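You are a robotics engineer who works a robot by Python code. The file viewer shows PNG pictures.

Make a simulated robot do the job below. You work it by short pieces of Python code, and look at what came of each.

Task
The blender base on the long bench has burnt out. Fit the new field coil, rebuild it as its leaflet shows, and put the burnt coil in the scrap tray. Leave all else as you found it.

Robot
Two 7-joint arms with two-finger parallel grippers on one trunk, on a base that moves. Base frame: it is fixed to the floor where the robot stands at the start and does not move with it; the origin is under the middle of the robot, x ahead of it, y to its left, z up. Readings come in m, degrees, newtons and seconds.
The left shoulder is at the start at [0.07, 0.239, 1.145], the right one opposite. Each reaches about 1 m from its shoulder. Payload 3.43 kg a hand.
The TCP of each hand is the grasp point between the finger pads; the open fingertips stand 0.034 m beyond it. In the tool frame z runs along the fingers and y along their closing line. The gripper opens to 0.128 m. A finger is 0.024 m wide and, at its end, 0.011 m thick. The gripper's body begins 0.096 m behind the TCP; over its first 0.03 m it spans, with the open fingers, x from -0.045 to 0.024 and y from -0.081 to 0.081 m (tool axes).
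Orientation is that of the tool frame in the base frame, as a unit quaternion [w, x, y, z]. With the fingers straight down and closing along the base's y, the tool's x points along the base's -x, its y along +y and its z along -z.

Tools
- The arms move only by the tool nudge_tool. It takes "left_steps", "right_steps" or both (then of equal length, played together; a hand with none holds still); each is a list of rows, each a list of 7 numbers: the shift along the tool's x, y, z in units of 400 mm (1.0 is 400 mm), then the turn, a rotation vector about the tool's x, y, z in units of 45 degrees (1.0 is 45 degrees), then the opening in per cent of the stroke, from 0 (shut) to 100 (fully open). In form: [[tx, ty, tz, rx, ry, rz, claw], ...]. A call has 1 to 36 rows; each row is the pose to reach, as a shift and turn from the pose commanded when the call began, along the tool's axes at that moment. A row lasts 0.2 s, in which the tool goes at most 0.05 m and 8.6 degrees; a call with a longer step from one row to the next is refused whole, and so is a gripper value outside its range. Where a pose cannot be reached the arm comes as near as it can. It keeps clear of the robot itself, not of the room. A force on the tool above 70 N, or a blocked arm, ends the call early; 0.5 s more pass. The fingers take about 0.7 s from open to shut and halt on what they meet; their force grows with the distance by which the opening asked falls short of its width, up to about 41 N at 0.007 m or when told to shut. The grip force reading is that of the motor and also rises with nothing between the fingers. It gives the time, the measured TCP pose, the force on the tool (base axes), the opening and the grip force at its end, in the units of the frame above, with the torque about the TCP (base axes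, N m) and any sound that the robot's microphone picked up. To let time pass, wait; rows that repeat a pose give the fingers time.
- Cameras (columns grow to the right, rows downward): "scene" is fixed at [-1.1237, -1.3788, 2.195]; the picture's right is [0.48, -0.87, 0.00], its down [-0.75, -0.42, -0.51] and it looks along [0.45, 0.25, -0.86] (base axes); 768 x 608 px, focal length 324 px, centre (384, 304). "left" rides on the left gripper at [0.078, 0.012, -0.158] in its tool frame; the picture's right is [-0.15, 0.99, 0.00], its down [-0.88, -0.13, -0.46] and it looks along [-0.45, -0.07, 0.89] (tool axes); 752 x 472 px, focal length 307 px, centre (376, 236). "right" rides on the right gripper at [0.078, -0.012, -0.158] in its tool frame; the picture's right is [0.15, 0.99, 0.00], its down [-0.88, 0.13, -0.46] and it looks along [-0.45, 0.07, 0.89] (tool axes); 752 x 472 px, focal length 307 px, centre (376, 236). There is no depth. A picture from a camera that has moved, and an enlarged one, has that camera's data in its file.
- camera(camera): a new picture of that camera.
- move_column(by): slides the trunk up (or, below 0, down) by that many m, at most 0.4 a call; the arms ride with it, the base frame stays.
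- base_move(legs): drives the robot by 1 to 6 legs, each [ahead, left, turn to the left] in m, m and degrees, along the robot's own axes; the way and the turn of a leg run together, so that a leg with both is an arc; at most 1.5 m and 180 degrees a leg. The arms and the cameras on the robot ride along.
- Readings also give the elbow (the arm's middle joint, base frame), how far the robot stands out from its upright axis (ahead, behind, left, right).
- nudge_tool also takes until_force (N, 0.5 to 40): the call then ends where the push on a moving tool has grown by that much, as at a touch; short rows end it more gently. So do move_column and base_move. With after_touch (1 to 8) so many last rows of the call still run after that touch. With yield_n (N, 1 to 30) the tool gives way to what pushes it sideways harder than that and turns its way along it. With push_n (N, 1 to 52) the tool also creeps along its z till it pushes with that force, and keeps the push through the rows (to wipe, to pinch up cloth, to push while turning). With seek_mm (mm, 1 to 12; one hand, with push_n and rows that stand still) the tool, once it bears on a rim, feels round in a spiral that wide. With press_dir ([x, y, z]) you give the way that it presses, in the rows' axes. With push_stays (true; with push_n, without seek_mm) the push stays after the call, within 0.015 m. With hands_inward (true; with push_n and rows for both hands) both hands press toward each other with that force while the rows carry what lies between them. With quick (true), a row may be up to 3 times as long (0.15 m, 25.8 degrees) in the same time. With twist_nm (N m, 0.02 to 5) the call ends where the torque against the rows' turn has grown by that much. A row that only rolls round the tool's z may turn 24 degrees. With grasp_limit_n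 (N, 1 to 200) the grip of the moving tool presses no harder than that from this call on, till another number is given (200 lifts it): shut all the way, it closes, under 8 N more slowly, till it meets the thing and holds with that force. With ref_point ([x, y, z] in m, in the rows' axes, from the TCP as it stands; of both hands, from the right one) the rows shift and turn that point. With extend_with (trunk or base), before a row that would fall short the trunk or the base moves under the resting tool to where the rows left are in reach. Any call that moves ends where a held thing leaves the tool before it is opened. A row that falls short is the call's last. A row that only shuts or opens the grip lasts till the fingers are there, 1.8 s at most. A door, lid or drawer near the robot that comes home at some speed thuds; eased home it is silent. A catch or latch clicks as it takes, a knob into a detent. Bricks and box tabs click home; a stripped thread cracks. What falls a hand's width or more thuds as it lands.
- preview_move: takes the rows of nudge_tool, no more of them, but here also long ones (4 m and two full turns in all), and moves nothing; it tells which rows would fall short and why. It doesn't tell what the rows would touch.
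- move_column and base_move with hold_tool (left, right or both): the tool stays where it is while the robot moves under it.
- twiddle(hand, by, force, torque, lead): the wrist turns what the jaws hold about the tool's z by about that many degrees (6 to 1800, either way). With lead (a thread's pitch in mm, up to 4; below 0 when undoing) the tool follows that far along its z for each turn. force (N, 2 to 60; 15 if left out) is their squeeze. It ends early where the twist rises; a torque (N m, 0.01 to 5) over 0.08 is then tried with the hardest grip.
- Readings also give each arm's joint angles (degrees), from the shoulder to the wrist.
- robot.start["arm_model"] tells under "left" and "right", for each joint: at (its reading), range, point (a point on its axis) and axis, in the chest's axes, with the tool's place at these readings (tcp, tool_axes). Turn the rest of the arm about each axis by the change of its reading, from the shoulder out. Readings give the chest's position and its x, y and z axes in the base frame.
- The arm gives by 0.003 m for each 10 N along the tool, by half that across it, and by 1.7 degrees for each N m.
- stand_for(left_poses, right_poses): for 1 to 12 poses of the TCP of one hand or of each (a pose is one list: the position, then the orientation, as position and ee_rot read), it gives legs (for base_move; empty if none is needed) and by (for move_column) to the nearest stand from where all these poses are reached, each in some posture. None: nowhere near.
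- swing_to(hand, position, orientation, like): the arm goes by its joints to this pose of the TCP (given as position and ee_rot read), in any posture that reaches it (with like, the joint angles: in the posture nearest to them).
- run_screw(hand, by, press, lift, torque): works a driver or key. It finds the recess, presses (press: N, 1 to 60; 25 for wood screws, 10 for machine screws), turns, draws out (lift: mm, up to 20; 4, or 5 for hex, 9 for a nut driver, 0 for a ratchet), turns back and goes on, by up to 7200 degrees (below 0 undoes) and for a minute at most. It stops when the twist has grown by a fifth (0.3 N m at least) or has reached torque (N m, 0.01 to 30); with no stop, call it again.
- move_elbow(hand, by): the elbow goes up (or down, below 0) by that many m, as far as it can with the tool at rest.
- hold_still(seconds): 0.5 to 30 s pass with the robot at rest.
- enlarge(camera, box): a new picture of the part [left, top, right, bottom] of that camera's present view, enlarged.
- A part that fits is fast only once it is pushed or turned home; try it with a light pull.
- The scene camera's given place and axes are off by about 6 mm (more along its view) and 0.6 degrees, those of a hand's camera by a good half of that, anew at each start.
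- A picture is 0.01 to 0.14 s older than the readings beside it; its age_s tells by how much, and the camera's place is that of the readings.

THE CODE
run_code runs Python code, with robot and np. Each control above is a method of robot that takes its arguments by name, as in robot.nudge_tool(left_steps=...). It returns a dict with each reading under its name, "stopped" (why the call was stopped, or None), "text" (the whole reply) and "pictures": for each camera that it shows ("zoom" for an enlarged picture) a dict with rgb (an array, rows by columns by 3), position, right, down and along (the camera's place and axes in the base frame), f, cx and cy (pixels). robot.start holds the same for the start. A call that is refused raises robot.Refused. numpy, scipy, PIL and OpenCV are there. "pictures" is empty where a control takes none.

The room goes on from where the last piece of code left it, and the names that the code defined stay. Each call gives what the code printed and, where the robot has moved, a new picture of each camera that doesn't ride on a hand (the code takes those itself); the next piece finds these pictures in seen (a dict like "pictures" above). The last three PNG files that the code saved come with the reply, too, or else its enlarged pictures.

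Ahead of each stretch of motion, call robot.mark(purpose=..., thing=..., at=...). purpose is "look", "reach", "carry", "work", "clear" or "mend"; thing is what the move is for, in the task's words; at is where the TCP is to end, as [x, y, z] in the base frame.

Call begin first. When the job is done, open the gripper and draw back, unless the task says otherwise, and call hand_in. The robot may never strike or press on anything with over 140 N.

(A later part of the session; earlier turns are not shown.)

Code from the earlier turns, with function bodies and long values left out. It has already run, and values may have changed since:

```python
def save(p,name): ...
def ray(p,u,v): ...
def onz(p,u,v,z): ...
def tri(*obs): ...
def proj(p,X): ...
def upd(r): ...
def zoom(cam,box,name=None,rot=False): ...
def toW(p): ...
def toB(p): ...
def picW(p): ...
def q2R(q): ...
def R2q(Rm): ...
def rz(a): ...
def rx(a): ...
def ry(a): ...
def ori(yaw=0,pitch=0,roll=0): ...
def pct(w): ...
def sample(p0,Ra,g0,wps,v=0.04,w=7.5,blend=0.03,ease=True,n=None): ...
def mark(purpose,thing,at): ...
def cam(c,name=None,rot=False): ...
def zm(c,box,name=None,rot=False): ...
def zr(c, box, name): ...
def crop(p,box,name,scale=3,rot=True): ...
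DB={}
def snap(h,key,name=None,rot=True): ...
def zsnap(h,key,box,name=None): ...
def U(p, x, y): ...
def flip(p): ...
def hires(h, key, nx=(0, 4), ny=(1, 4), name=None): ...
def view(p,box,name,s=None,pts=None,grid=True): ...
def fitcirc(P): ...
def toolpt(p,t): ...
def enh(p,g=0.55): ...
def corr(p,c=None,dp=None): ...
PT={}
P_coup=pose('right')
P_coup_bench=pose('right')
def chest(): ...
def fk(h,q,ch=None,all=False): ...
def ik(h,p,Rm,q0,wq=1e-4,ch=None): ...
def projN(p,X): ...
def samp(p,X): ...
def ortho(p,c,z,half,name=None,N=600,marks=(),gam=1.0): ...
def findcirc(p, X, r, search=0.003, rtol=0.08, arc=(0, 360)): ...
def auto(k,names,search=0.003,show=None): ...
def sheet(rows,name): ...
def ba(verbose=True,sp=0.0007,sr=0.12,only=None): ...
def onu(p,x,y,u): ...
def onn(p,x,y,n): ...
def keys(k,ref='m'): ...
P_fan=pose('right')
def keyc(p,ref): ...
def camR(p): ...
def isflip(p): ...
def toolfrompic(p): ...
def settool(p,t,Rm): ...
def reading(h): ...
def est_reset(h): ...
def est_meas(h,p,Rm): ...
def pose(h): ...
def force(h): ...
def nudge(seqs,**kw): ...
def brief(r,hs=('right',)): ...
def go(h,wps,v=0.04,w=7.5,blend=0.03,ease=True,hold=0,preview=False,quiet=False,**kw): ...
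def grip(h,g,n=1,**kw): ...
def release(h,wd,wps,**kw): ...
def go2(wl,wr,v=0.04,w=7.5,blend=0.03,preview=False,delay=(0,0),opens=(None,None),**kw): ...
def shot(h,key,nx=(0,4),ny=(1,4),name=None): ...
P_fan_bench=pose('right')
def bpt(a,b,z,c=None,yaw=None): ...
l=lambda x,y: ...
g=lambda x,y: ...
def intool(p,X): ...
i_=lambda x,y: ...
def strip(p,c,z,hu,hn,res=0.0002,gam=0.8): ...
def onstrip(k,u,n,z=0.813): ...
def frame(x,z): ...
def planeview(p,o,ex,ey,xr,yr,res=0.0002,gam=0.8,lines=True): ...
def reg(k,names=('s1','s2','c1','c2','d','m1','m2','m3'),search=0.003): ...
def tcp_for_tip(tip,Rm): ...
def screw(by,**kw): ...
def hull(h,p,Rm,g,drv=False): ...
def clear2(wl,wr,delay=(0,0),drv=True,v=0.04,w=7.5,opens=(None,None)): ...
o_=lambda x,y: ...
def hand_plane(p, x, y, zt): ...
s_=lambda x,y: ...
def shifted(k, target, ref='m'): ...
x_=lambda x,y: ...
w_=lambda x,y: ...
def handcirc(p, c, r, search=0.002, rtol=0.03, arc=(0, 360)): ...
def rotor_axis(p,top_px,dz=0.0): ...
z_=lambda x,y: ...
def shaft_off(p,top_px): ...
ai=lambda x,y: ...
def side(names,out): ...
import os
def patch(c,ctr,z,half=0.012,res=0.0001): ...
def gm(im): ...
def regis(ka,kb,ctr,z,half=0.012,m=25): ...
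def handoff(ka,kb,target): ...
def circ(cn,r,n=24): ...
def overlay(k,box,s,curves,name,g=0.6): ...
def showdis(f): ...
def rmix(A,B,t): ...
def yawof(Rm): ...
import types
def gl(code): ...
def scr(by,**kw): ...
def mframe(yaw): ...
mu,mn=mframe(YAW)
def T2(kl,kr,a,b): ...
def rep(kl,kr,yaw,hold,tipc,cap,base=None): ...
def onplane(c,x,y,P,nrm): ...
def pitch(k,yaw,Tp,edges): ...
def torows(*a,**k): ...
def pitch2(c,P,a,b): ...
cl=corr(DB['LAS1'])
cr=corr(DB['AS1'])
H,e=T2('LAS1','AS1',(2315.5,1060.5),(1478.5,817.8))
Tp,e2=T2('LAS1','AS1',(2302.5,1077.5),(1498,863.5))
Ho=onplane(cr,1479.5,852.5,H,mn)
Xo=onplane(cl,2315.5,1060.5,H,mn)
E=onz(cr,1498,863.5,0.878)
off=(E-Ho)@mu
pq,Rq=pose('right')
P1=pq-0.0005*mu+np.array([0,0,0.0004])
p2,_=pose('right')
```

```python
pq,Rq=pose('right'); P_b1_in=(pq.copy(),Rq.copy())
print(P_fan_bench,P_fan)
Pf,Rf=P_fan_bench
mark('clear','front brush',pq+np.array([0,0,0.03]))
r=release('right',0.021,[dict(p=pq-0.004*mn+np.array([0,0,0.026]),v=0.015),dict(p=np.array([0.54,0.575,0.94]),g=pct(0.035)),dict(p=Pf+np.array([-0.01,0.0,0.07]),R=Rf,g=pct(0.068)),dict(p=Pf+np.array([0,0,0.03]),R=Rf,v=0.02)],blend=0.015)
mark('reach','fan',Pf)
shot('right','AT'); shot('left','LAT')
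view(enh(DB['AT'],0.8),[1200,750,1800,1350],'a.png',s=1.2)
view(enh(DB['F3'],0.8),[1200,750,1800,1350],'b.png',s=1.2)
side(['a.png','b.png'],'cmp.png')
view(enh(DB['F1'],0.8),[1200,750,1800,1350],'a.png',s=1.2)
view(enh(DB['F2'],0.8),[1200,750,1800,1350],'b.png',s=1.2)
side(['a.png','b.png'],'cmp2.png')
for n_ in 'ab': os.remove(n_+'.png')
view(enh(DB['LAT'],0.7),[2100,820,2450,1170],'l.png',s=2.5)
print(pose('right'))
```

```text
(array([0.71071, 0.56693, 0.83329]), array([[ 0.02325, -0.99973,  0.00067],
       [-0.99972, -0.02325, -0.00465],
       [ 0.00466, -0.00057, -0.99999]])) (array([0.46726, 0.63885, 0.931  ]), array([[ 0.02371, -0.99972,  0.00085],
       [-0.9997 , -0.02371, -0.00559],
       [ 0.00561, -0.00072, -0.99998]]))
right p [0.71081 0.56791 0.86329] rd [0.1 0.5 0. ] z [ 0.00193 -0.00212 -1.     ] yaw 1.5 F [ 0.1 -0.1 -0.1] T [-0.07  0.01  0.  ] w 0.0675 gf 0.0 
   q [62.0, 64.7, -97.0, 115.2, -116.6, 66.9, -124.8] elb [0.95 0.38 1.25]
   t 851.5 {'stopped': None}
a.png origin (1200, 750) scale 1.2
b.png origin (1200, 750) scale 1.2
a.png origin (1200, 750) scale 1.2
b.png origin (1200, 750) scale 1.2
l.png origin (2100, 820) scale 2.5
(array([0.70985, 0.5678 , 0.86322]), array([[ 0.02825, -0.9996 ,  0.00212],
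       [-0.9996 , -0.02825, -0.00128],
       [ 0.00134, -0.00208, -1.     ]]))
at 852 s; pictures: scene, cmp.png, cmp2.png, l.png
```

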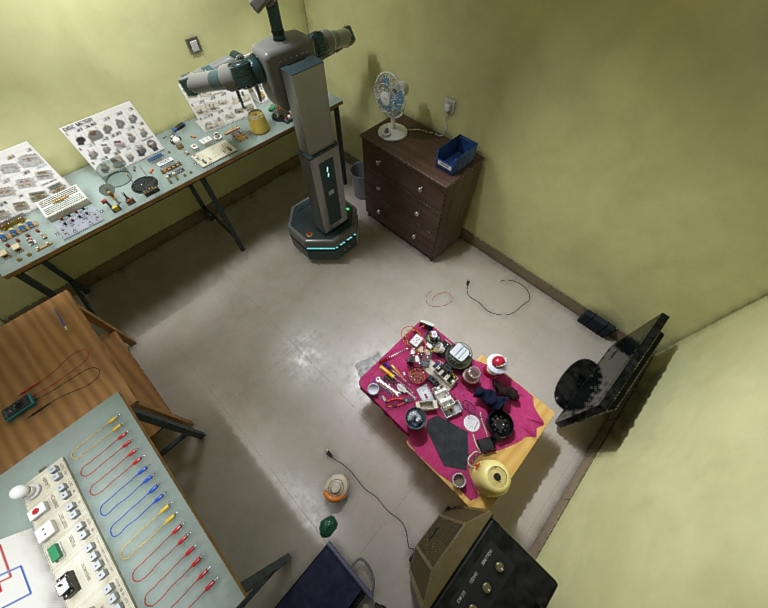

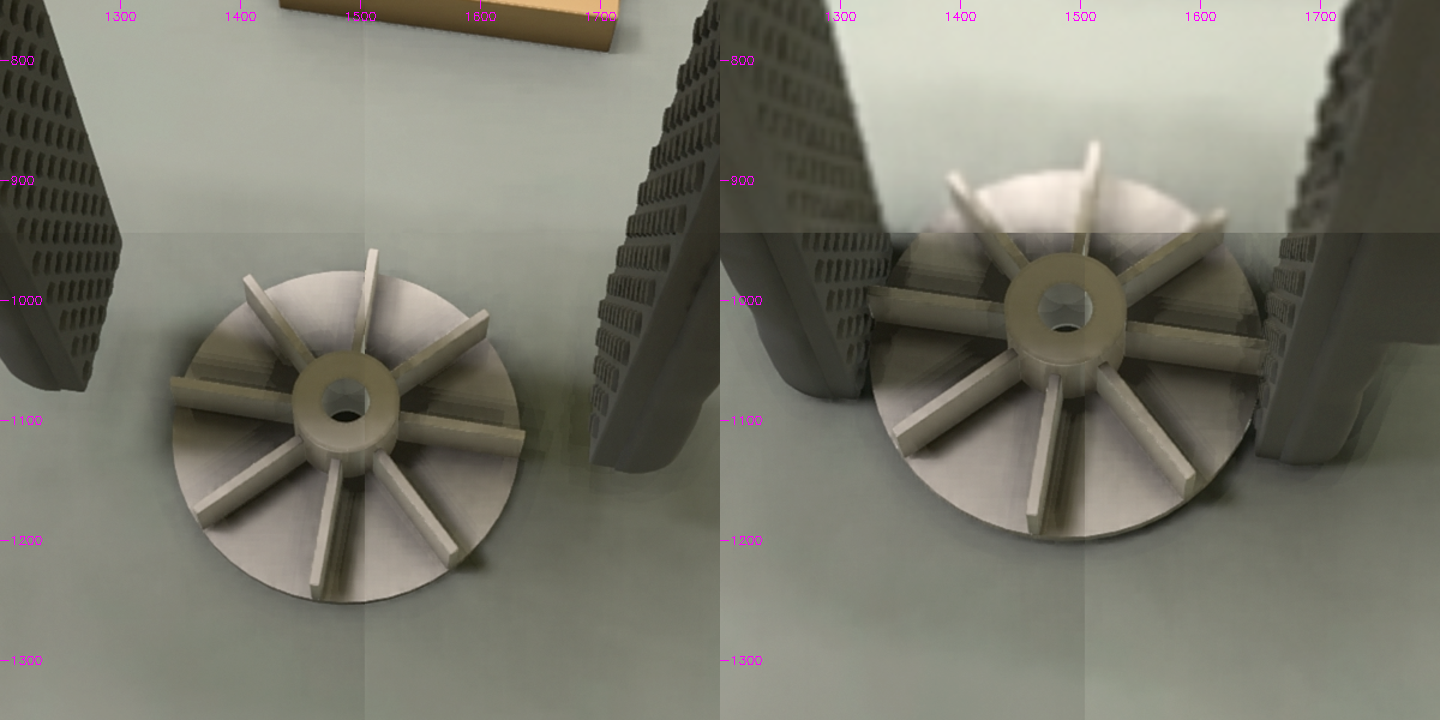

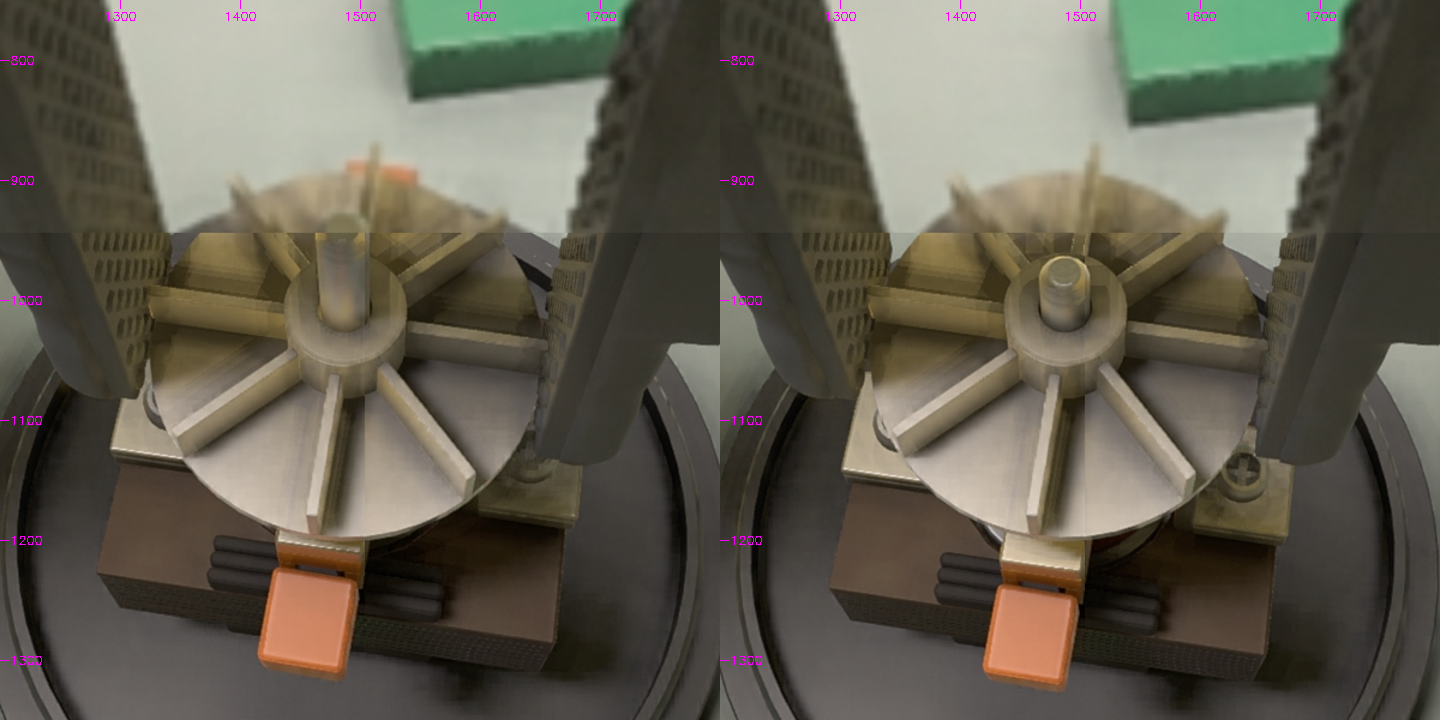

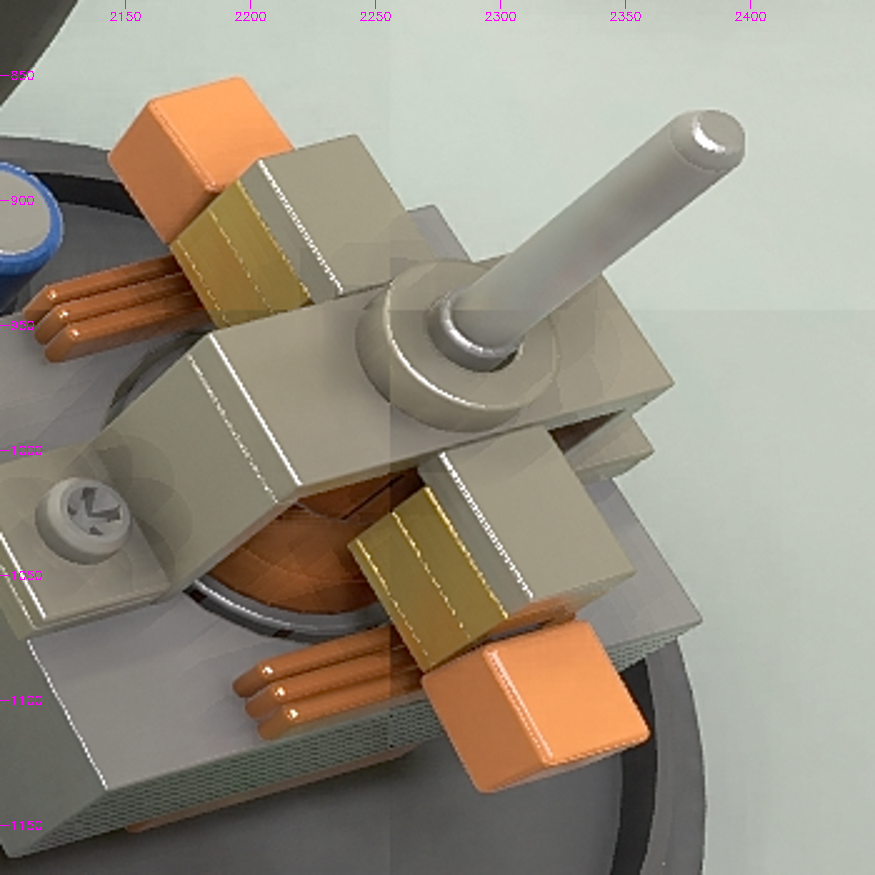

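```python
cP=corr(DB['AT']); c3=corr(DB['F3'])
hubA=findcirc(cP,onz(cP,1488,1082,0.8133),0.0082,search=0.0015,rtol=0.1)
hub3=findcirc(c3,onz(c3,1487,1005,0.8133),0.0082,search=0.0015,rtol=0.1)
print(hubA,hub3,DB['F3']['tool'][0], hand_plane(DB['F3'],1487,1005,0.020))
print(onz(cP,1488,1082,0.8133),onz(c3,1487,1005,0.8133))
print(onz(cP,1342,1068,0.811),onz(cP,1636,1113,0.811))
cl=corr(DB['LAT']); print('shaft by left',onz(cl,2384,873,0.9333), 'earlier',onz(corr(DB['LAP']),2385,874,0.9333))
```

```text
(array([0.70983, 0.56595, 0.8133 ]), np.float64(0.008036666666666668), 0.6078772560181075) (array([0.71066, 0.56682, 0.8133 ]), np.float64(0.007976666666666667), 0.5178630522848789) [0.71071 0.56693 0.83329] [-0.00014  0.00022  0.02   ]
[0.70978 0.56633 0.8133 ] [0.71051 0.56697 0.8133 ]
[0.68312 0.56522 0.811  ] [0.73655 0.56601 0.811  ]
shaft by left [0.47716 0.64084 0.9333 ] earlier [0.47686 0.63991 0.9333 ]
at 852 s; pictures: none, as the robot has not moved
```

```python
Pg=np.array([0.7098,0.5662,0.8338]); Rf=ori(1.0)
AXs=np.array([0.4769,0.6403,0])
wps=[dict(p=Pg+np.array([0,0,0.03]),v=0.02),dict(p=np.array([0.62,0.595,0.965])),dict(p=AXs+np.array([0.025,-0.006,0.992])),dict(p=AXs+np.array([0,0,0.988]),v=0.02),dict(p=AXs+np.array([0,0,0.9735]),v=0.012)]
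clear2([],[dict(p=Pg,R=Rf)]+wps+[dict(p=AXs+np.array([0,0,0.93]))],drv=False)
showdis(hull)
```

```text
[0.254, 0.255, 0.255, 0.25, 0.228, 0.195, 0.164, 0.13, 0.092, 0.056, 0.028, 0.013, 0.011, 0.018, 0.023]
hull g 0 bool(>) to L1 g 100 / 0.128 * to L2 0.03 w pts (-1, 1) to L6 s np arange + NULL|self -0.09 0.03 0.012 to L5 z, pts append + NULL|self 0 s, w 2 / 0.009 + * z 0.015 to L4 to L3 np linspace + NULL|self -0.06 0.06 5 to L10 y (-0.115, -0.145) to L9 z, pts append + NULL|self -0.01 y, z 0.038 to L8 to L7 np arange + NULL|self -0.17 -0.27 -0.03 to L12 z, pts append + NULL|self 0 0 z 0.055 to L11 pts append + NULL|self 0.08 h 'left' bool(==) to L13 0.012 to L14 -0.012 -0.17 0.04 drv to L19 np arange + NULL|self 0.03 0.078 0.01 to L16 z, pts append + NULL|self 0 0 z 0.015 to L15 np arange + NULL|self 0.08 0.18 0.005 to L18 z, pts append + NULL|self 0 0 z 0.003 to L17 np array + NULL|self pts a, p a None None None 3 Rm T @ + a None None 3
at 852 s; pictures: none, as the robot has not moved
```

```python
r=go('right',[dict(p=np.array([Pg[0],Pg[1],0.850]),R=Rf,v=0.01),dict(p=Pg,R=Rf,v=0.007)],blend=0.004)
r=grip('right',0)
assert 0.051<r['right_gripper_width']<0.055
mark('carry','fan',AXs+np.array([0,0,0.931]))
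r=go('right',wps,blend=0.02)
shot('right','AU'); shot('left','LAU')
view(enh(DB['AU'],0.8),[1200,850,1800,1450],'r.png',s=1.5)
view(enh(DB['LAU'],0.7),[2150,650,2650,1150],'l.png',s=1.8)
print(pose('right'))
```

```text
right p [0.71015 0.56631 0.83383] rd [0.7 0.2 0.1] z [ 0.00039 -0.00029 -1.     ] yaw 1.0 F [ 0.6  0.1 -0.1] T [ 0.04  0.01 -0.03] w 0.0675 gf 0.0 
   q [59.2, 63.2, -97.5, 112.2, -118.6, 64.2, -124.1] elb [0.94 0.38 1.23]
   t 853.2 {'stopped': None}
right p [0.71034 0.56634 0.83385] rd [0.6 0.1 0.1] z [ 0.00006 -0.00056 -1.     ] yaw 1.0 F [-1.1  0.3  1.2] T [ 0.03 -0.   -0.02] w 0.0529 gf 40.9 
   q [59.2, 63.2, -97.5, 112.1, -118.3, 64.1, -124.3] elb [0.94 0.38 1.23]
   t 854.1 {'stopped': None, 'left_mean force': [0.01, 0.03, 0.05], 'right_mean force': [0.29, -0.11, 1.83]}
right p [0.47736 0.64025 0.97418] rd [ 0.2 -0.   0.3] z [-0.00192 -0.00066 -1.     ] yaw 1.0 F [ 0.4  0.1 -0.5] T [0.01 0.02 0.03] w 0.0529 gf 40.6 
   q [72.8, 36.2, -89.9, 113.8, -107.0, 86.1, -102.7] elb [0.8  0.54 1.24]
   t 857.2 {'stopped': None}
r.png origin (1200, 850) scale 1.5
l.png origin (2150, 650) scale 1.8
(array([0.47705, 0.64018, 0.97442]), array([[ 0.01673, -0.99986, -0.00281],
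       [-0.99986, -0.01673, -0.00069],
       [ 0.00064,  0.00282, -1.     ]]))
at 857 s; pictures: scene, r.png, l.png
```

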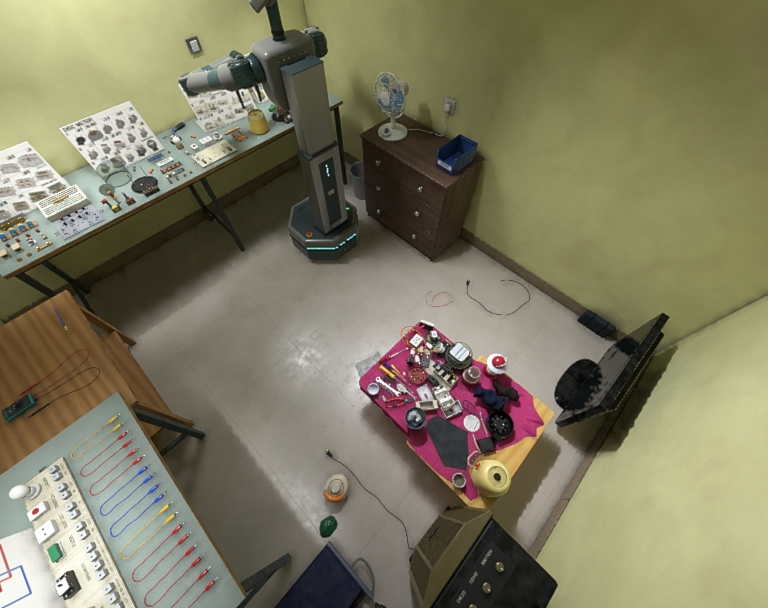

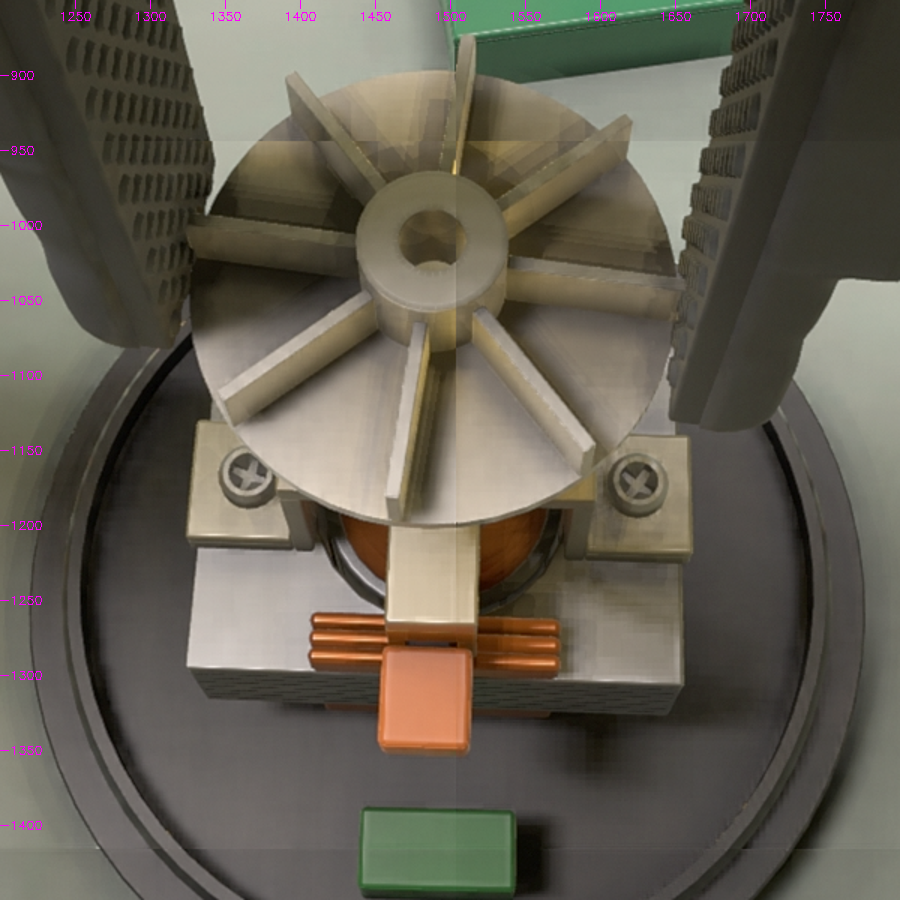

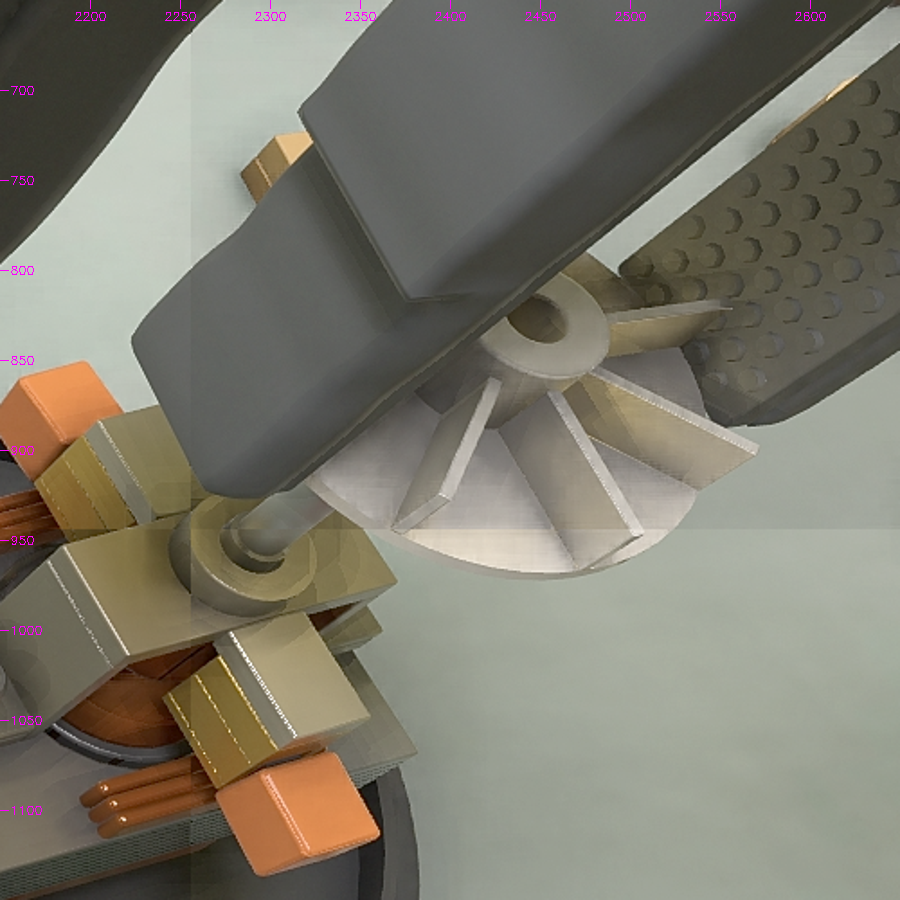

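```python
cr=corr(DB['AU']); t=DB['AU']['tool']
S1_=findcirc(cr,onz(cr,1365,1165.5,0.8692),0.0033,search=0.0008,rtol=0.12); S2_=findcirc(cr,onz(cr,1624,1172,0.8692),0.0033,search=0.0008,rtol=0.12)
print(S1_,S2_,(S1_[0]+S2_[0])/2,np.linalg.norm(S1_[0]-S2_[0]))
print((onz(cr,1365,1165.5,0.8692)+onz(cr,1624,1172,0.8692))/2)
hb=hand_plane(DB['AU'],1488,1007.5,0.0205); print('hub',hb,t[0]+t[1]@hb)
print('hub tri',T2('LAU','AU',(2448,823.5),(1488,1007.5)))
cl=corr(DB['LAT'])
print('left: shaft top',onz(cl,2384,873,0.9333),'bearing centre',findcirc(cl,np.array([0.4769,0.6403,0.8945]),0.008,search=0.002,rtol=0.15))
# front holder corner, both cameras, to tie them together
print('holder corner',T2('LAU','AU',(2313.5,1060),(1456.5,1265)),onz(cl,2313,1060,0.8895),onz(cr,1456.5,1265,0.8895))
# same measure at removal (F2: fan on shaft)
c2=corr(DB['F2']); t2=DB['F2']['tool']
print('F2 hub',t2[0]+t2[1]@hand_plane(DB['F2'],1487,1005,0.020),'right screw',onz(c2,1635,1140,0.8692), 'shaft',onz(c2,1487,975,0.9333))
```

```text
(array([0.44905, 0.63592, 0.8692 ]), np.float64(0.0027939999999999996), 1.0086143952300537) (array([0.50541, 0.64382, 0.8692 ]), np.float64(0.0028239999999999997), 0.9387325146244715) [0.47723 0.63987 0.8692 ] 0.05691266493325282
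[0.47709 0.63957 0.8692 ]
hub [0.00004 0.00004 0.0205 ] [0.47695 0.64012 0.95392]
hub tri (array([0.47699, 0.6399 , 0.95427]), 7.077146624343151e-05)
left: shaft top [0.47716 0.64084 0.9333 ] bearing centre (array([0.47739, 0.64022, 0.8945 ]), np.float64(0.008320000000000001), 0.6301548903989488)
holder corner (array([0.47436, 0.61313, 0.89029]), 0.00018507326373268715) [0.47482 0.61376 0.8895 ] [0.47428 0.61348 0.8895 ]
F2 hub [0.4669  0.63891 0.92318] right screw [0.49527 0.63913 0.8692 ] shaft [0.46697 0.63932 0.9333 ]
at 857 s; pictures: none, as the robot has not moved
```

```python
pq,Rq=pose('right')
r=go('right',[dict(p=pq+np.array([0,0.0001,-0.011]),v=0.003),dict(p=np.array([pq[0],pq[1]+0.0001,0.930]),v=0.005)],until_force=5,blend=0.001)
print([l for l in r['text'].splitlines() if not l.startswith(('left','right','chest','trunk','stands','robot'))])
shot('right','AU1')
view(enh(DB['AU1'],0.8),[1200,850,1800,1450],'a.png',s=1.2)
view(enh(DB['F1'],0.8),[1200,850,1800,1450],'b.png',s=1.2)
side(['a.png','b.png'],'cmp.png')
for n_ in 'ab': os.remove(n_+'.png')
print(pose('right'))
```

```text
right p [0.4768  0.64045 0.9335 ] rd [-0.5  0.3  0. ] z [-0.00199 -0.00022 -1.     ] yaw 1.0 F [ 0.5 -0.1  0.1] T [ 0.01 -0.14  0.01] w 0.0529 gf 41.1 
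   q [69.5, 35.4, -91.8, 111.0, -110.9, 83.4, -103.7] elb [0.79 0.53 1.22]
   t 860.3 {'stopped': "stopped in row 12 (right hand): the force on the tool changed by as much as was asked; the commanded pose now lies on the row's line, as far along as the tool got", 'heard': 'snap'}
['clock: 860.3', 'heard: snap', "stopped in row 12 (right hand): the force on the tool changed by as much as was asked; the commanded pose now lies on the row's line, as far along as the tool got"]
a.png origin (1200, 850) scale 1.2
b.png origin (1200, 850) scale 1.2
(array([0.47667, 0.64018, 0.93302]), array([[ 0.01693, -0.99986, -0.00145],
       [-0.99986, -0.01693, -0.00025],
       [ 0.00022,  0.00146, -1.     ]]))
at 860 s; pictures: scene, cmp.png
```

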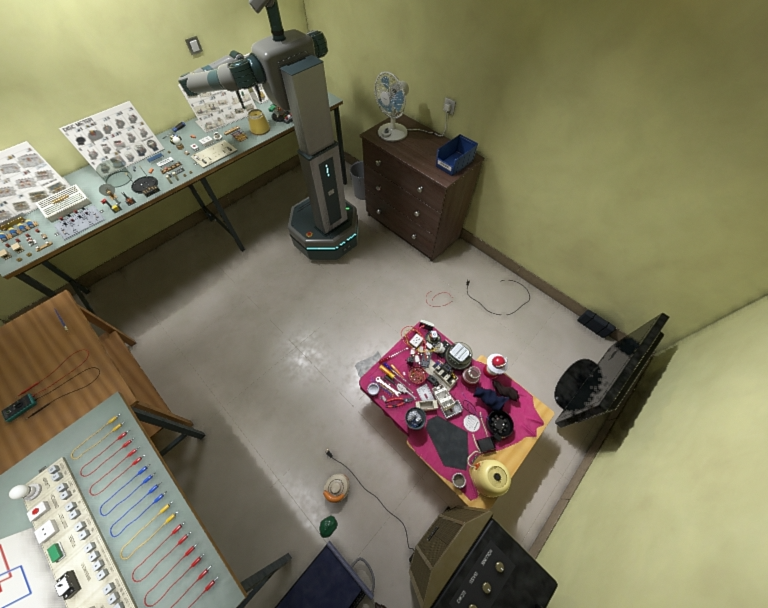

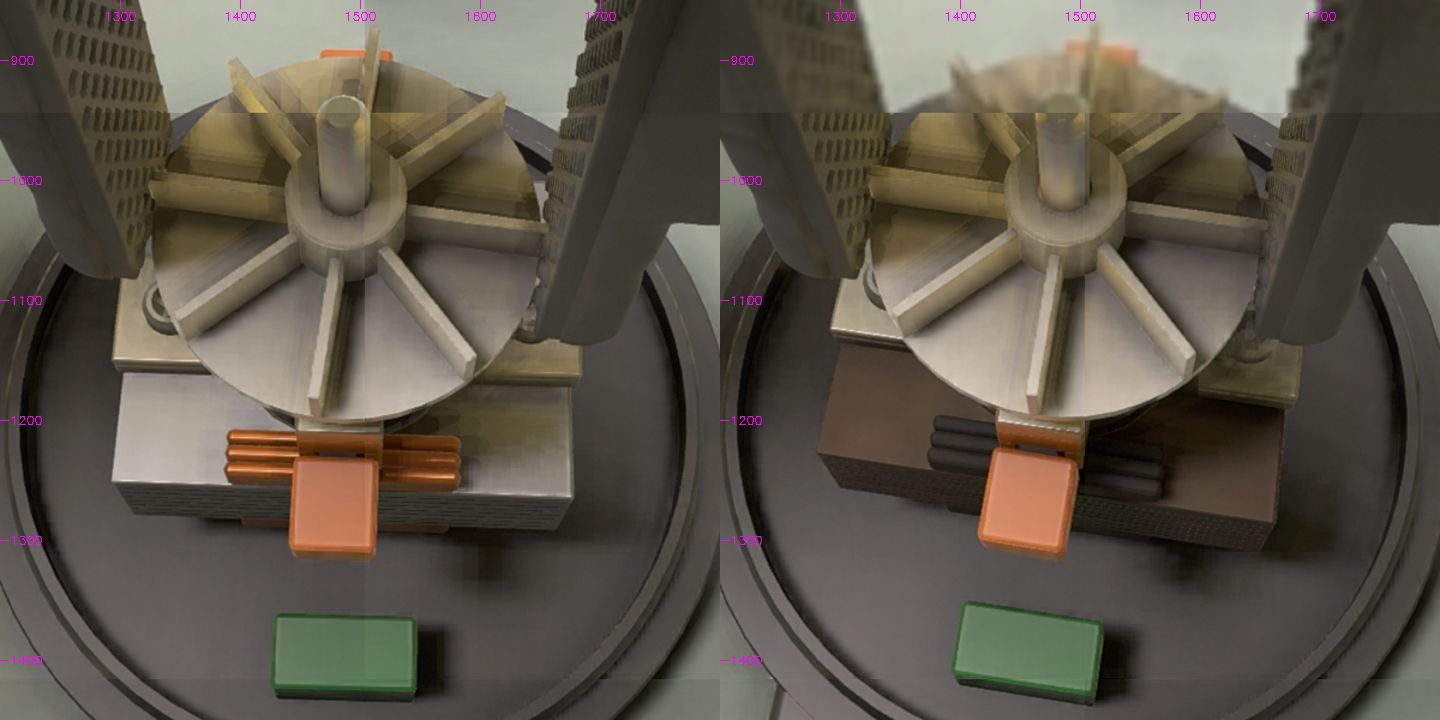

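```python
pq,Rq=pose('right'); P_fan_in=(pq.copy(),Rq.copy())
mark('work','fan',pq)
r=nudge({'right':[(pq+np.array([0,0,d_]),Rq,0.0) for d_ in (0.0005,0.0010,0.0015,0.0015,0.0015)]},until_force=2.5)
brief(r)
shot('right','AU2')
view(enh(DB['AU2'],0.8),[1400,880,1600,1330],'a.png',s=2)
view(enh(DB['AU1'],0.8),[1400,880,1600,1330],'b.png',s=2)
side(['a.png','b.png'],'cmp.png')
for n_ in 'ab': os.remove(n_+'.png')
```

```text
right p [0.47669 0.64028 0.9335 ] rd [0.1 0.3 0. ] z [-0.00188 -0.0001  -1.     ] yaw 1.0 F [-1.2  0.7  0.2] T [0.04 0.02 0.03] w 0.0529 gf 41.4 
   q [69.4, 35.6, -91.7, 111.2, -111.0, 83.2, -103.8] elb [0.8  0.53 1.22]
   t 861.7 {'stopped': "stopped in row 4 (right hand): the force on the tool changed by as much as was asked; the commanded pose now lies on the row's line, as far along as the tool got"}
a.png origin (1400, 880) scale 2
b.png origin (1400, 880) scale 2
at 862 s; pictures: scene, cmp.png
```

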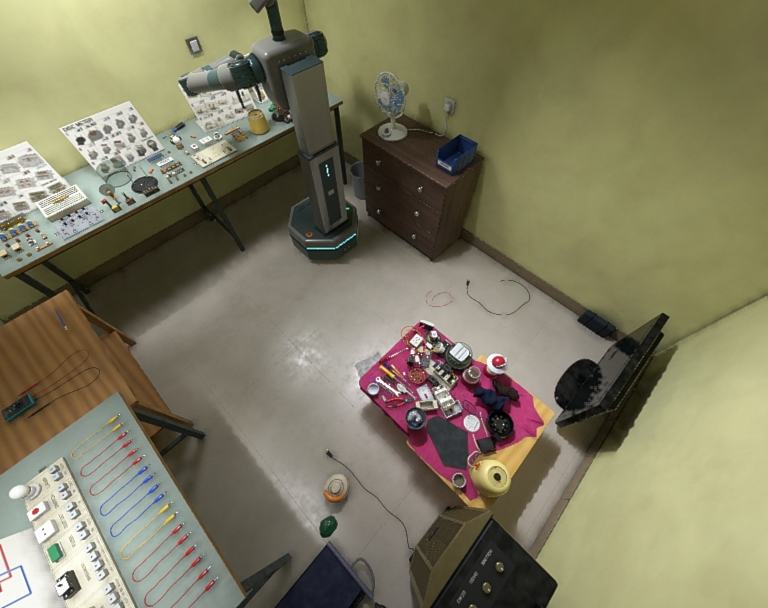

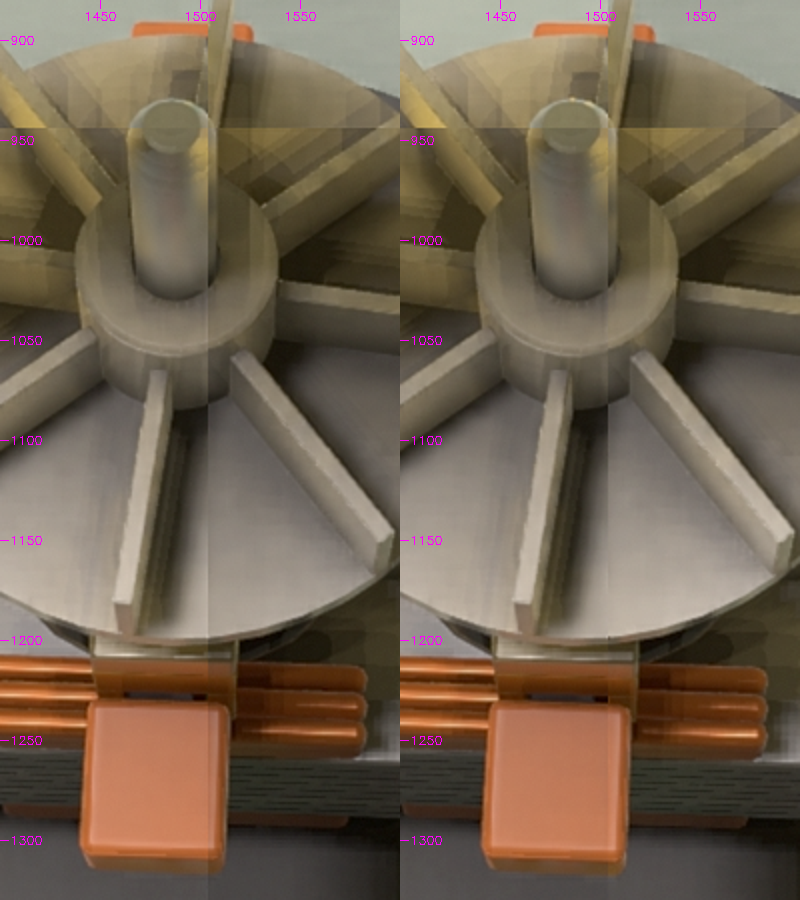

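```python
shot('left','LAV',nx=(0,4),ny=(0,4))
view(enh(DB['LAV'],0.8),[1000,700,2000,1700],'a.png',s=0.6)
view(enh(DB['LB'],0.8),[1000,700,2000,1700],'b.png',s=0.6)
view(enh(DB['LC'],0.8),[1000,700,2000,1700],'c.png',s=0.6)
side(['a.png','b.png','c.png'],'cmp.png')
for n_ in 'abc': os.remove(n_+'.png')
showdis(keys); showdis(keyc)
print(keys('LB'),keys('LC'))
```

```text
a.png origin (1000, 700) scale 0.6
b.png origin (1000, 700) scale 0.6
c.png origin (1000, 700) scale 0.6
keys C + NULL k p '123' i to L3 i findcirc + NULL p PT ref, i + 0.009 0.004 0.02 to L2 o i np array + NULL|self o x to L7 x, x 0 to L6 x P np degrees + NULL|self np arctan2 + NULL|self P (2, 1) P (0, 1) - P (2, 0) P (0, 0) - yaw, P mean + NULL|self 0 m m None 2 0.0923 np array + NULL|self np sin + NULL|self np radians + NULL|self yaw np cos + NULL|self np radians + NULL|self yaw * + c print + NULL k 'keys' m 'span %.4f yaw %.2f' np linalg norm + NULL|self P 2 P 0 - yaw % 'centre' c, o x to L11 x round + NULL x 2 2 to L10 x c, yaw i x x
keyc np mean + NULL|self '123' i to L3 i findcirc + NULL p PT ref, i + 0.009 0.004 0.02 0 to L2 i 0 i
Traceback (most recent call last):
  File "code186", line 8, in <module>
    print(keys('LB'),keys('LC'))
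          ~~~~^^^^^^
  File "code33", line 7, in keys
    p=C(k); o=[findcirc(p,PT[ref+i],0.009,0.004,0.02) for i in '123']; P=np.array([x[0] for x in o])
TypeError: 'numpy.ndarray' object is not callable
at 862 s; pictures: cmp.png
```

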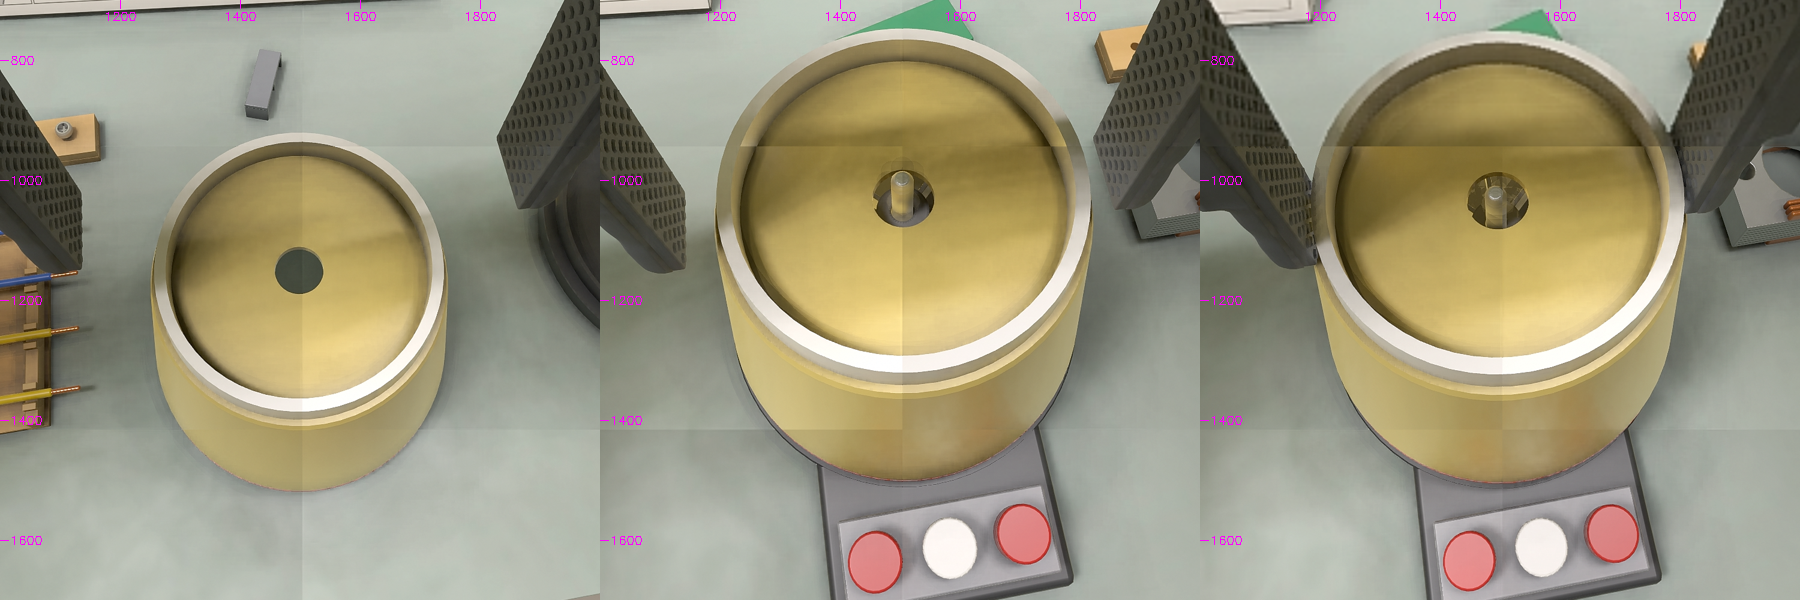

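```python
C=lambda k: corr(DB[k])
import builtins
used={}
for nme,fn in list(globals().items()):
    if isinstance(fn,types.FunctionType) and fn.__globals__ is globals():
        try: idx=int(fn.__code__.co_filename[4:])
        except: continue
        if idx<118:
            for g_ in gl(fn.__code__):
                if g_ in globals() and not isinstance(globals()[g_],(types.FunctionType,types.ModuleType,type)): used.setdefault(g_,[]).append(nme)
for g_,v_ in used.items(): print(g_,type(globals()[g_]).__name__,v_[:4])
print(keys('LB'),keys('LC'))
print({k:v for k,v in PT.items()})
```

```text
robot Robot ['zoom', 'go', 'mark', 'cam']
st dict ['upd', 'brief', 'chest', 'reading']
WB ndarray ['toW', 'toB', 'picW', 'chest']
EST dict ['pose', 'est_reset', 'est_meas', 'nudge']
R0 ndarray ['ori']
G dict ['go', 'go2', 'nudge', 'clear2']
DB dict ['snap', 'zsnap', 'hires', 'ba']
CAL dict ['corr', 'ba']
FOBS list ['ba']
PT dict ['ba', 'auto', 'keys', 'keyc']
OBS dict ['ba', 'auto']
DP dict ['ba', 'shot']
AM dict ['fk', 'ik']
RAD dict ['auto']
FL ndarray ['toolfrompic', 'settool']
MOUNT dict ['toolfrompic', 'settool']
SP float ['est_reset', 'est_meas']
SR float ['est_reset', 'est_meas']
CX ndarray ['bpt']
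YAW float ['bpt']
I dict ['i_']
TIP ndarray ['tcp_for_tip', 'screw']
O dict ['o_']
S_ dict ['s_']
pLW dict ['w_']
X_ dict ['x_']
Z_ dict ['z_']
AI dict ['ai']
LB keys [0.47004 0.54585 0.8415 ] span 0.0500 yaw 0.98 centre [0.46846 0.63814] [1.13, 0.97, 1.07]
LC keys [0.46832 0.54602 0.8415 ] span 0.0499 yaw 1.03 centre [0.46666 0.6383 ] [1.14, 0.97, 1.07]
(array([0.46846, 0.63814]), np.float64(0.981300412203416)) (array([0.46666, 0.6383 ]), np.float64(1.0291565920387604))
{'s1': array([0.60155, 0.74858, 0.81131]), 's2': array([0.63155, 0.74912, 0.81127]), 'c1': array([0.584  , 0.67859, 0.82946]), 'c2': array([0.64102, 0.67992, 0.82938]), 'd': array([0.71192, 0.73253, 0.81444]), 'cp': array([0.46836, 0.63779, 0.93672]), 'k1': array([0.44498, 0.5458 , 0.84097]), 'k2': array([0.46999, 0.54621, 0.84118]), 'k3': array([0.495  , 0.5467 , 0.84097]), 'g1': array([0.68276, 0.67142, 0.80692]), 'g2': array([0.74354, 0.64433, 0.80855]), 'cc1': array([0.57612, 0.70509, 0.82898]), 'cc2': array([0.64777, 0.70692, 0.8291 ]), 'm1': array([0.44362, 0.54573, 0.84151]), 'm2': array([0.4687 , 0.54617, 0.84147]), 'm3': array([0.49375, 0.54663, 0.84152])}
at 862 s; pictures: none, as the robot has not moved
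```

```python
def keys2(k,ctr=(0.4771,0.6398),yaw=7.4):
    c=C(k); u_,n_=mframe(yaw); m_=np.array([ctr[0],ctr[1],0.8415])-0.0923*n_
    o=[findcirc(c,m_+i*0.025*u_,0.009,0.004,0.02) for i in (-1,0,1)]; P=np.array([x[0] for x in o])
    y_=np.degrees(np.arctan2(P[2,1]-P[0,1],P[2,0]-P[0,0])); cc=P.mean(0)[:2]+0.0923*mframe(y_)[1][:2]
    print(k,'keys',P.mean(0),'span %.4f yaw %.2f'%(np.linalg.norm(P[2]-P[0]),y_),'centre',cc,[round(x[2],2) for x in o]); return P.mean(0),y_
for k in ['AU','AU2','LAV','LAT']: keys2(k)
cl=C('LAV'); cb=C('LB'); cd=C('LD')
print('hole tri', tri((cl,1497,1150),(cd,*proj(cd,np.array([0.2743,0.6122,0.906])))))
for k,ctr,z0 in [('LAV',(0.2743,0.6122),0.0),('LD',(0.2743,0.6122),0.0),('LB',(0.4683,0.638),0.0142),('LC',(0.4677,0.6367),0.024)]:
    c=C(k)
    for z in (0.918,0.921,0.924):
        f_=findcirc(c,np.array([ctr[0],ctr[1],z+z0]),0.051,0.003,0.03)
        print(k,z+z0,f_[0],round(f_[1],5),round(f_[2],2))
    for z in (0.904,0.907,0.910):
        f_=findcirc(c,np.array([ctr[0],ctr[1],z+z0]),0.009,0.003,0.1)
        print('   hole',z+z0,f_[0],round(f_[1],5),round(f_[2],2))
```

```text
AU keys [0.48991 0.54894 0.8415 ] span 0.0499 yaw 7.92 centre [0.47719 0.64036] [0.98, 0.97, 0.86]
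AU2 keys [0.48935 0.54894 0.8415 ] span 0.0500 yaw 7.90 centre [0.47666 0.64037] [1.02, 0.98, 0.89]
LAV keys [0.48995 0.54794 0.8415 ] span 0.0500 yaw 7.93 centre [0.47722 0.63935] [0.85, 1.1, 0.93]
LAT keys [0.48962 0.54879 0.8415 ] span 0.0502 yaw 7.88 centre [0.47697 0.64021] [0.86, 1.1, 0.98]
hole tri (array([0.27431, 0.61599, 0.89707]), [0.0004709639956165057, 0.00047096399561649124])
LAV 0.918 [0.27395 0.6132  0.918  ] 0.05143 1.45
LAV 0.921 [0.27383 0.61217 0.921  ] 0.05076 1.42
LAV 0.924 [0.2737  0.61112 0.924  ] 0.05017 1.44
   hole 0.904 [0.27387 0.61328 0.904  ] 0.00873 1.01
   hole 0.907 [0.27385 0.6128  0.907  ] 0.00897 1.05
   hole 0.91 [0.27373 0.61184 0.91   ] 0.00886 1.05
LD 0.918 [0.27399 0.61403 0.918  ] 0.05146 1.43
LD 0.921 [0.27387 0.6127  0.921  ] 0.05059 1.43
LD 0.924 [0.27373 0.61137 0.924  ] 0.04982 1.43
   hole 0.904 [0.27415 0.61488 0.904  ] 0.00916 0.88
   hole 0.907 [0.27398 0.61363 0.907  ] 0.00903 0.88
   hole 0.91 [0.27382 0.61235 0.91   ] 0.00887 0.88
LB 0.9322 [0.46878 0.63889 0.9322 ] 0.05159 1.54
LB 0.9352 [0.46858 0.63759 0.9352 ] 0.05073 1.54
LB 0.9382 [0.46841 0.6362  0.9382 ] 0.04987 1.53
   hole 0.9182 [0.46882 0.63971 0.9182 ] 0.00916 0.99
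   hole 0.9212 [0.46865 0.63845 0.9212 ] 0.00903 0.98
   hole 0.9242 [0.4685 0.6372 0.9242] 0.00889 0.98
LC 0.9420000000000001 [0.46764 0.63802 0.942  ] 0.05138 1.37
LC 0.9450000000000001 [0.46747 0.63667 0.945  ] 0.05054 1.35
LC 0.9480000000000001 [0.46733 0.63534 0.948  ] 0.04971 1.36
   hole 0.928 [0.46773 0.63885 0.928  ] 0.00911 1.0
   hole 0.931 [0.46755 0.63759 0.931  ] 0.00897 1.0
   hole 0.934 [0.46742 0.63635 0.934  ] 0.00883 1.0
at 862 s; pictures: none, as the robot has not moved
```

```python
pq,Rq=pose('right')
print(P_coup_bench,P_coup)
Pc,Rc_=P_coup_bench
Psh=np.array([0.2738,0.6124,0.9431])
wr=[dict(p=pq+np.array([0,0,0.05]),v=0.02),dict(p=np.array([0.56,0.62,0.985]),g=pct(0.06)),dict(p=Pc+np.array([-0.015,0.003,0.09]),R=Rc_,g=pct(0.05)),dict(p=Pc+np.array([0,0,0.035]),R=Rc_,v=0.025)]
wl=[dict(p=Psh+np.array([0,0,0.03]),R=ori(0),v=0.02),dict(p=Psh,R=ori(0),v=0.012)]
clear2(wl,wr,delay=(5,0),opens=(None,0.068),drv=False)
mark('reach','shell',Psh)
r=go2(wl,wr,delay=(5,0),opens=(None,0.068),blend=0.02)
r=grip('left',0)
shot('left','LAW'); shot('right','AW')
view(enh(DB['LAW'],0.8),[1100,650,1900,1550],'a.png',s=0.8)
view(enh(DB['LC'],0.8),[1100,650,1900,1550],'b.png',s=0.8)
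side(['a.png','b.png'],'cmp.png')
view(enh(DB['LAW'],0.8),[2150,550,2650,1050],'l.png',s=1.6)
view(enh(DB['AW'],0.8),[1300,900,1700,1300],'a.png',s=1.5)
view(enh(DB['C0'],0.8),[1300,850,1700,1250],'b.png',s=1.5)
view(enh(DB['D'],0.8),[1300,850,1700,1250],'c.png',s=1.5)
side(['a.png','b.png','c.png'],'cmp2.png')
for n_ in 'abc': os.remove(n_+'.png')
```

```text
(array([0.80056, 0.56421, 0.8355 ]), array([[ 0.0137 , -0.9999 ,  0.00403],
       [-0.99987, -0.01373, -0.00798],
       [ 0.00804, -0.00392, -0.99996]])) (array([0.4695 , 0.63939, 0.9604 ]), array([[ 0.01371, -0.9999 ,  0.00321],
       [-0.9999 , -0.01372, -0.00239],
       [ 0.00243, -0.00318, -0.99999]]))
[0.022, 0.019, 0.014, 0.015, 0.033, 0.068, 0.104, 0.141, 0.177, 0.213, 0.25, 0.286, 0.314, 0.325, 0.332, 0.335]
left p [0.27392 0.61256 0.94291] rd [ 0.3  0.4 -0.5] z [-0.00025 -0.00004 -1.     ] yaw 0.0 F [-0.2  0.1  0.2] T [-0.02 -0.01 -0.05] w 0.1218 gf 0.1 
   q [66.0, 25.4, -87.7, 111.4, 66.7, -90.3, 85.6] elb [-0.06  0.55  1.19]
right p [0.80183 0.56457 0.86952] rd [ 0.5  0.1 -0.3] z [ 0.00181 -0.00726 -0.99997] yaw 0.8 F [0.8 0.6 0.1] T [0.04 0.01 0.04] w 0.0501 gf 0.0 
   q [59.5, 73.0, -93.5, 109.1, -110.6, 62.8, -139.3] elb [0.97 0.32 1.27]
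   t 865.5 {'stopped': None}
left p [0.27409 0.61282 0.94284] rd [ 0.6  0.9 -0.2] z [-0.00039  0.00009 -1.     ] yaw 0.0 F [-0.9 -0.5  3.5] T [ 0.04 -0.13 -0.09] w 0.1029 gf 41.1 
   q [66.0, 25.4, -87.7, 111.5, 66.6, -90.4, 85.7] elb [-0.06  0.55  1.19]
   t 866.5 {'stopped': None, 'left_mean force': [-0.76, 0.24, 1.34], 'right_mean force': [-0.03, 0.12, 0.0]}
a.png origin (1100, 650) scale 0.8
b.png origin (1100, 650) scale 0.8
l.png origin (2150, 550) scale 1.6
a.png origin (1300, 900) scale 1.5
b.png origin (1300, 850) scale 1.5
c.png origin (1300, 850) scale 1.5
at 867 s; pictures: scene, cmp.png, l.png, cmp2.png
```

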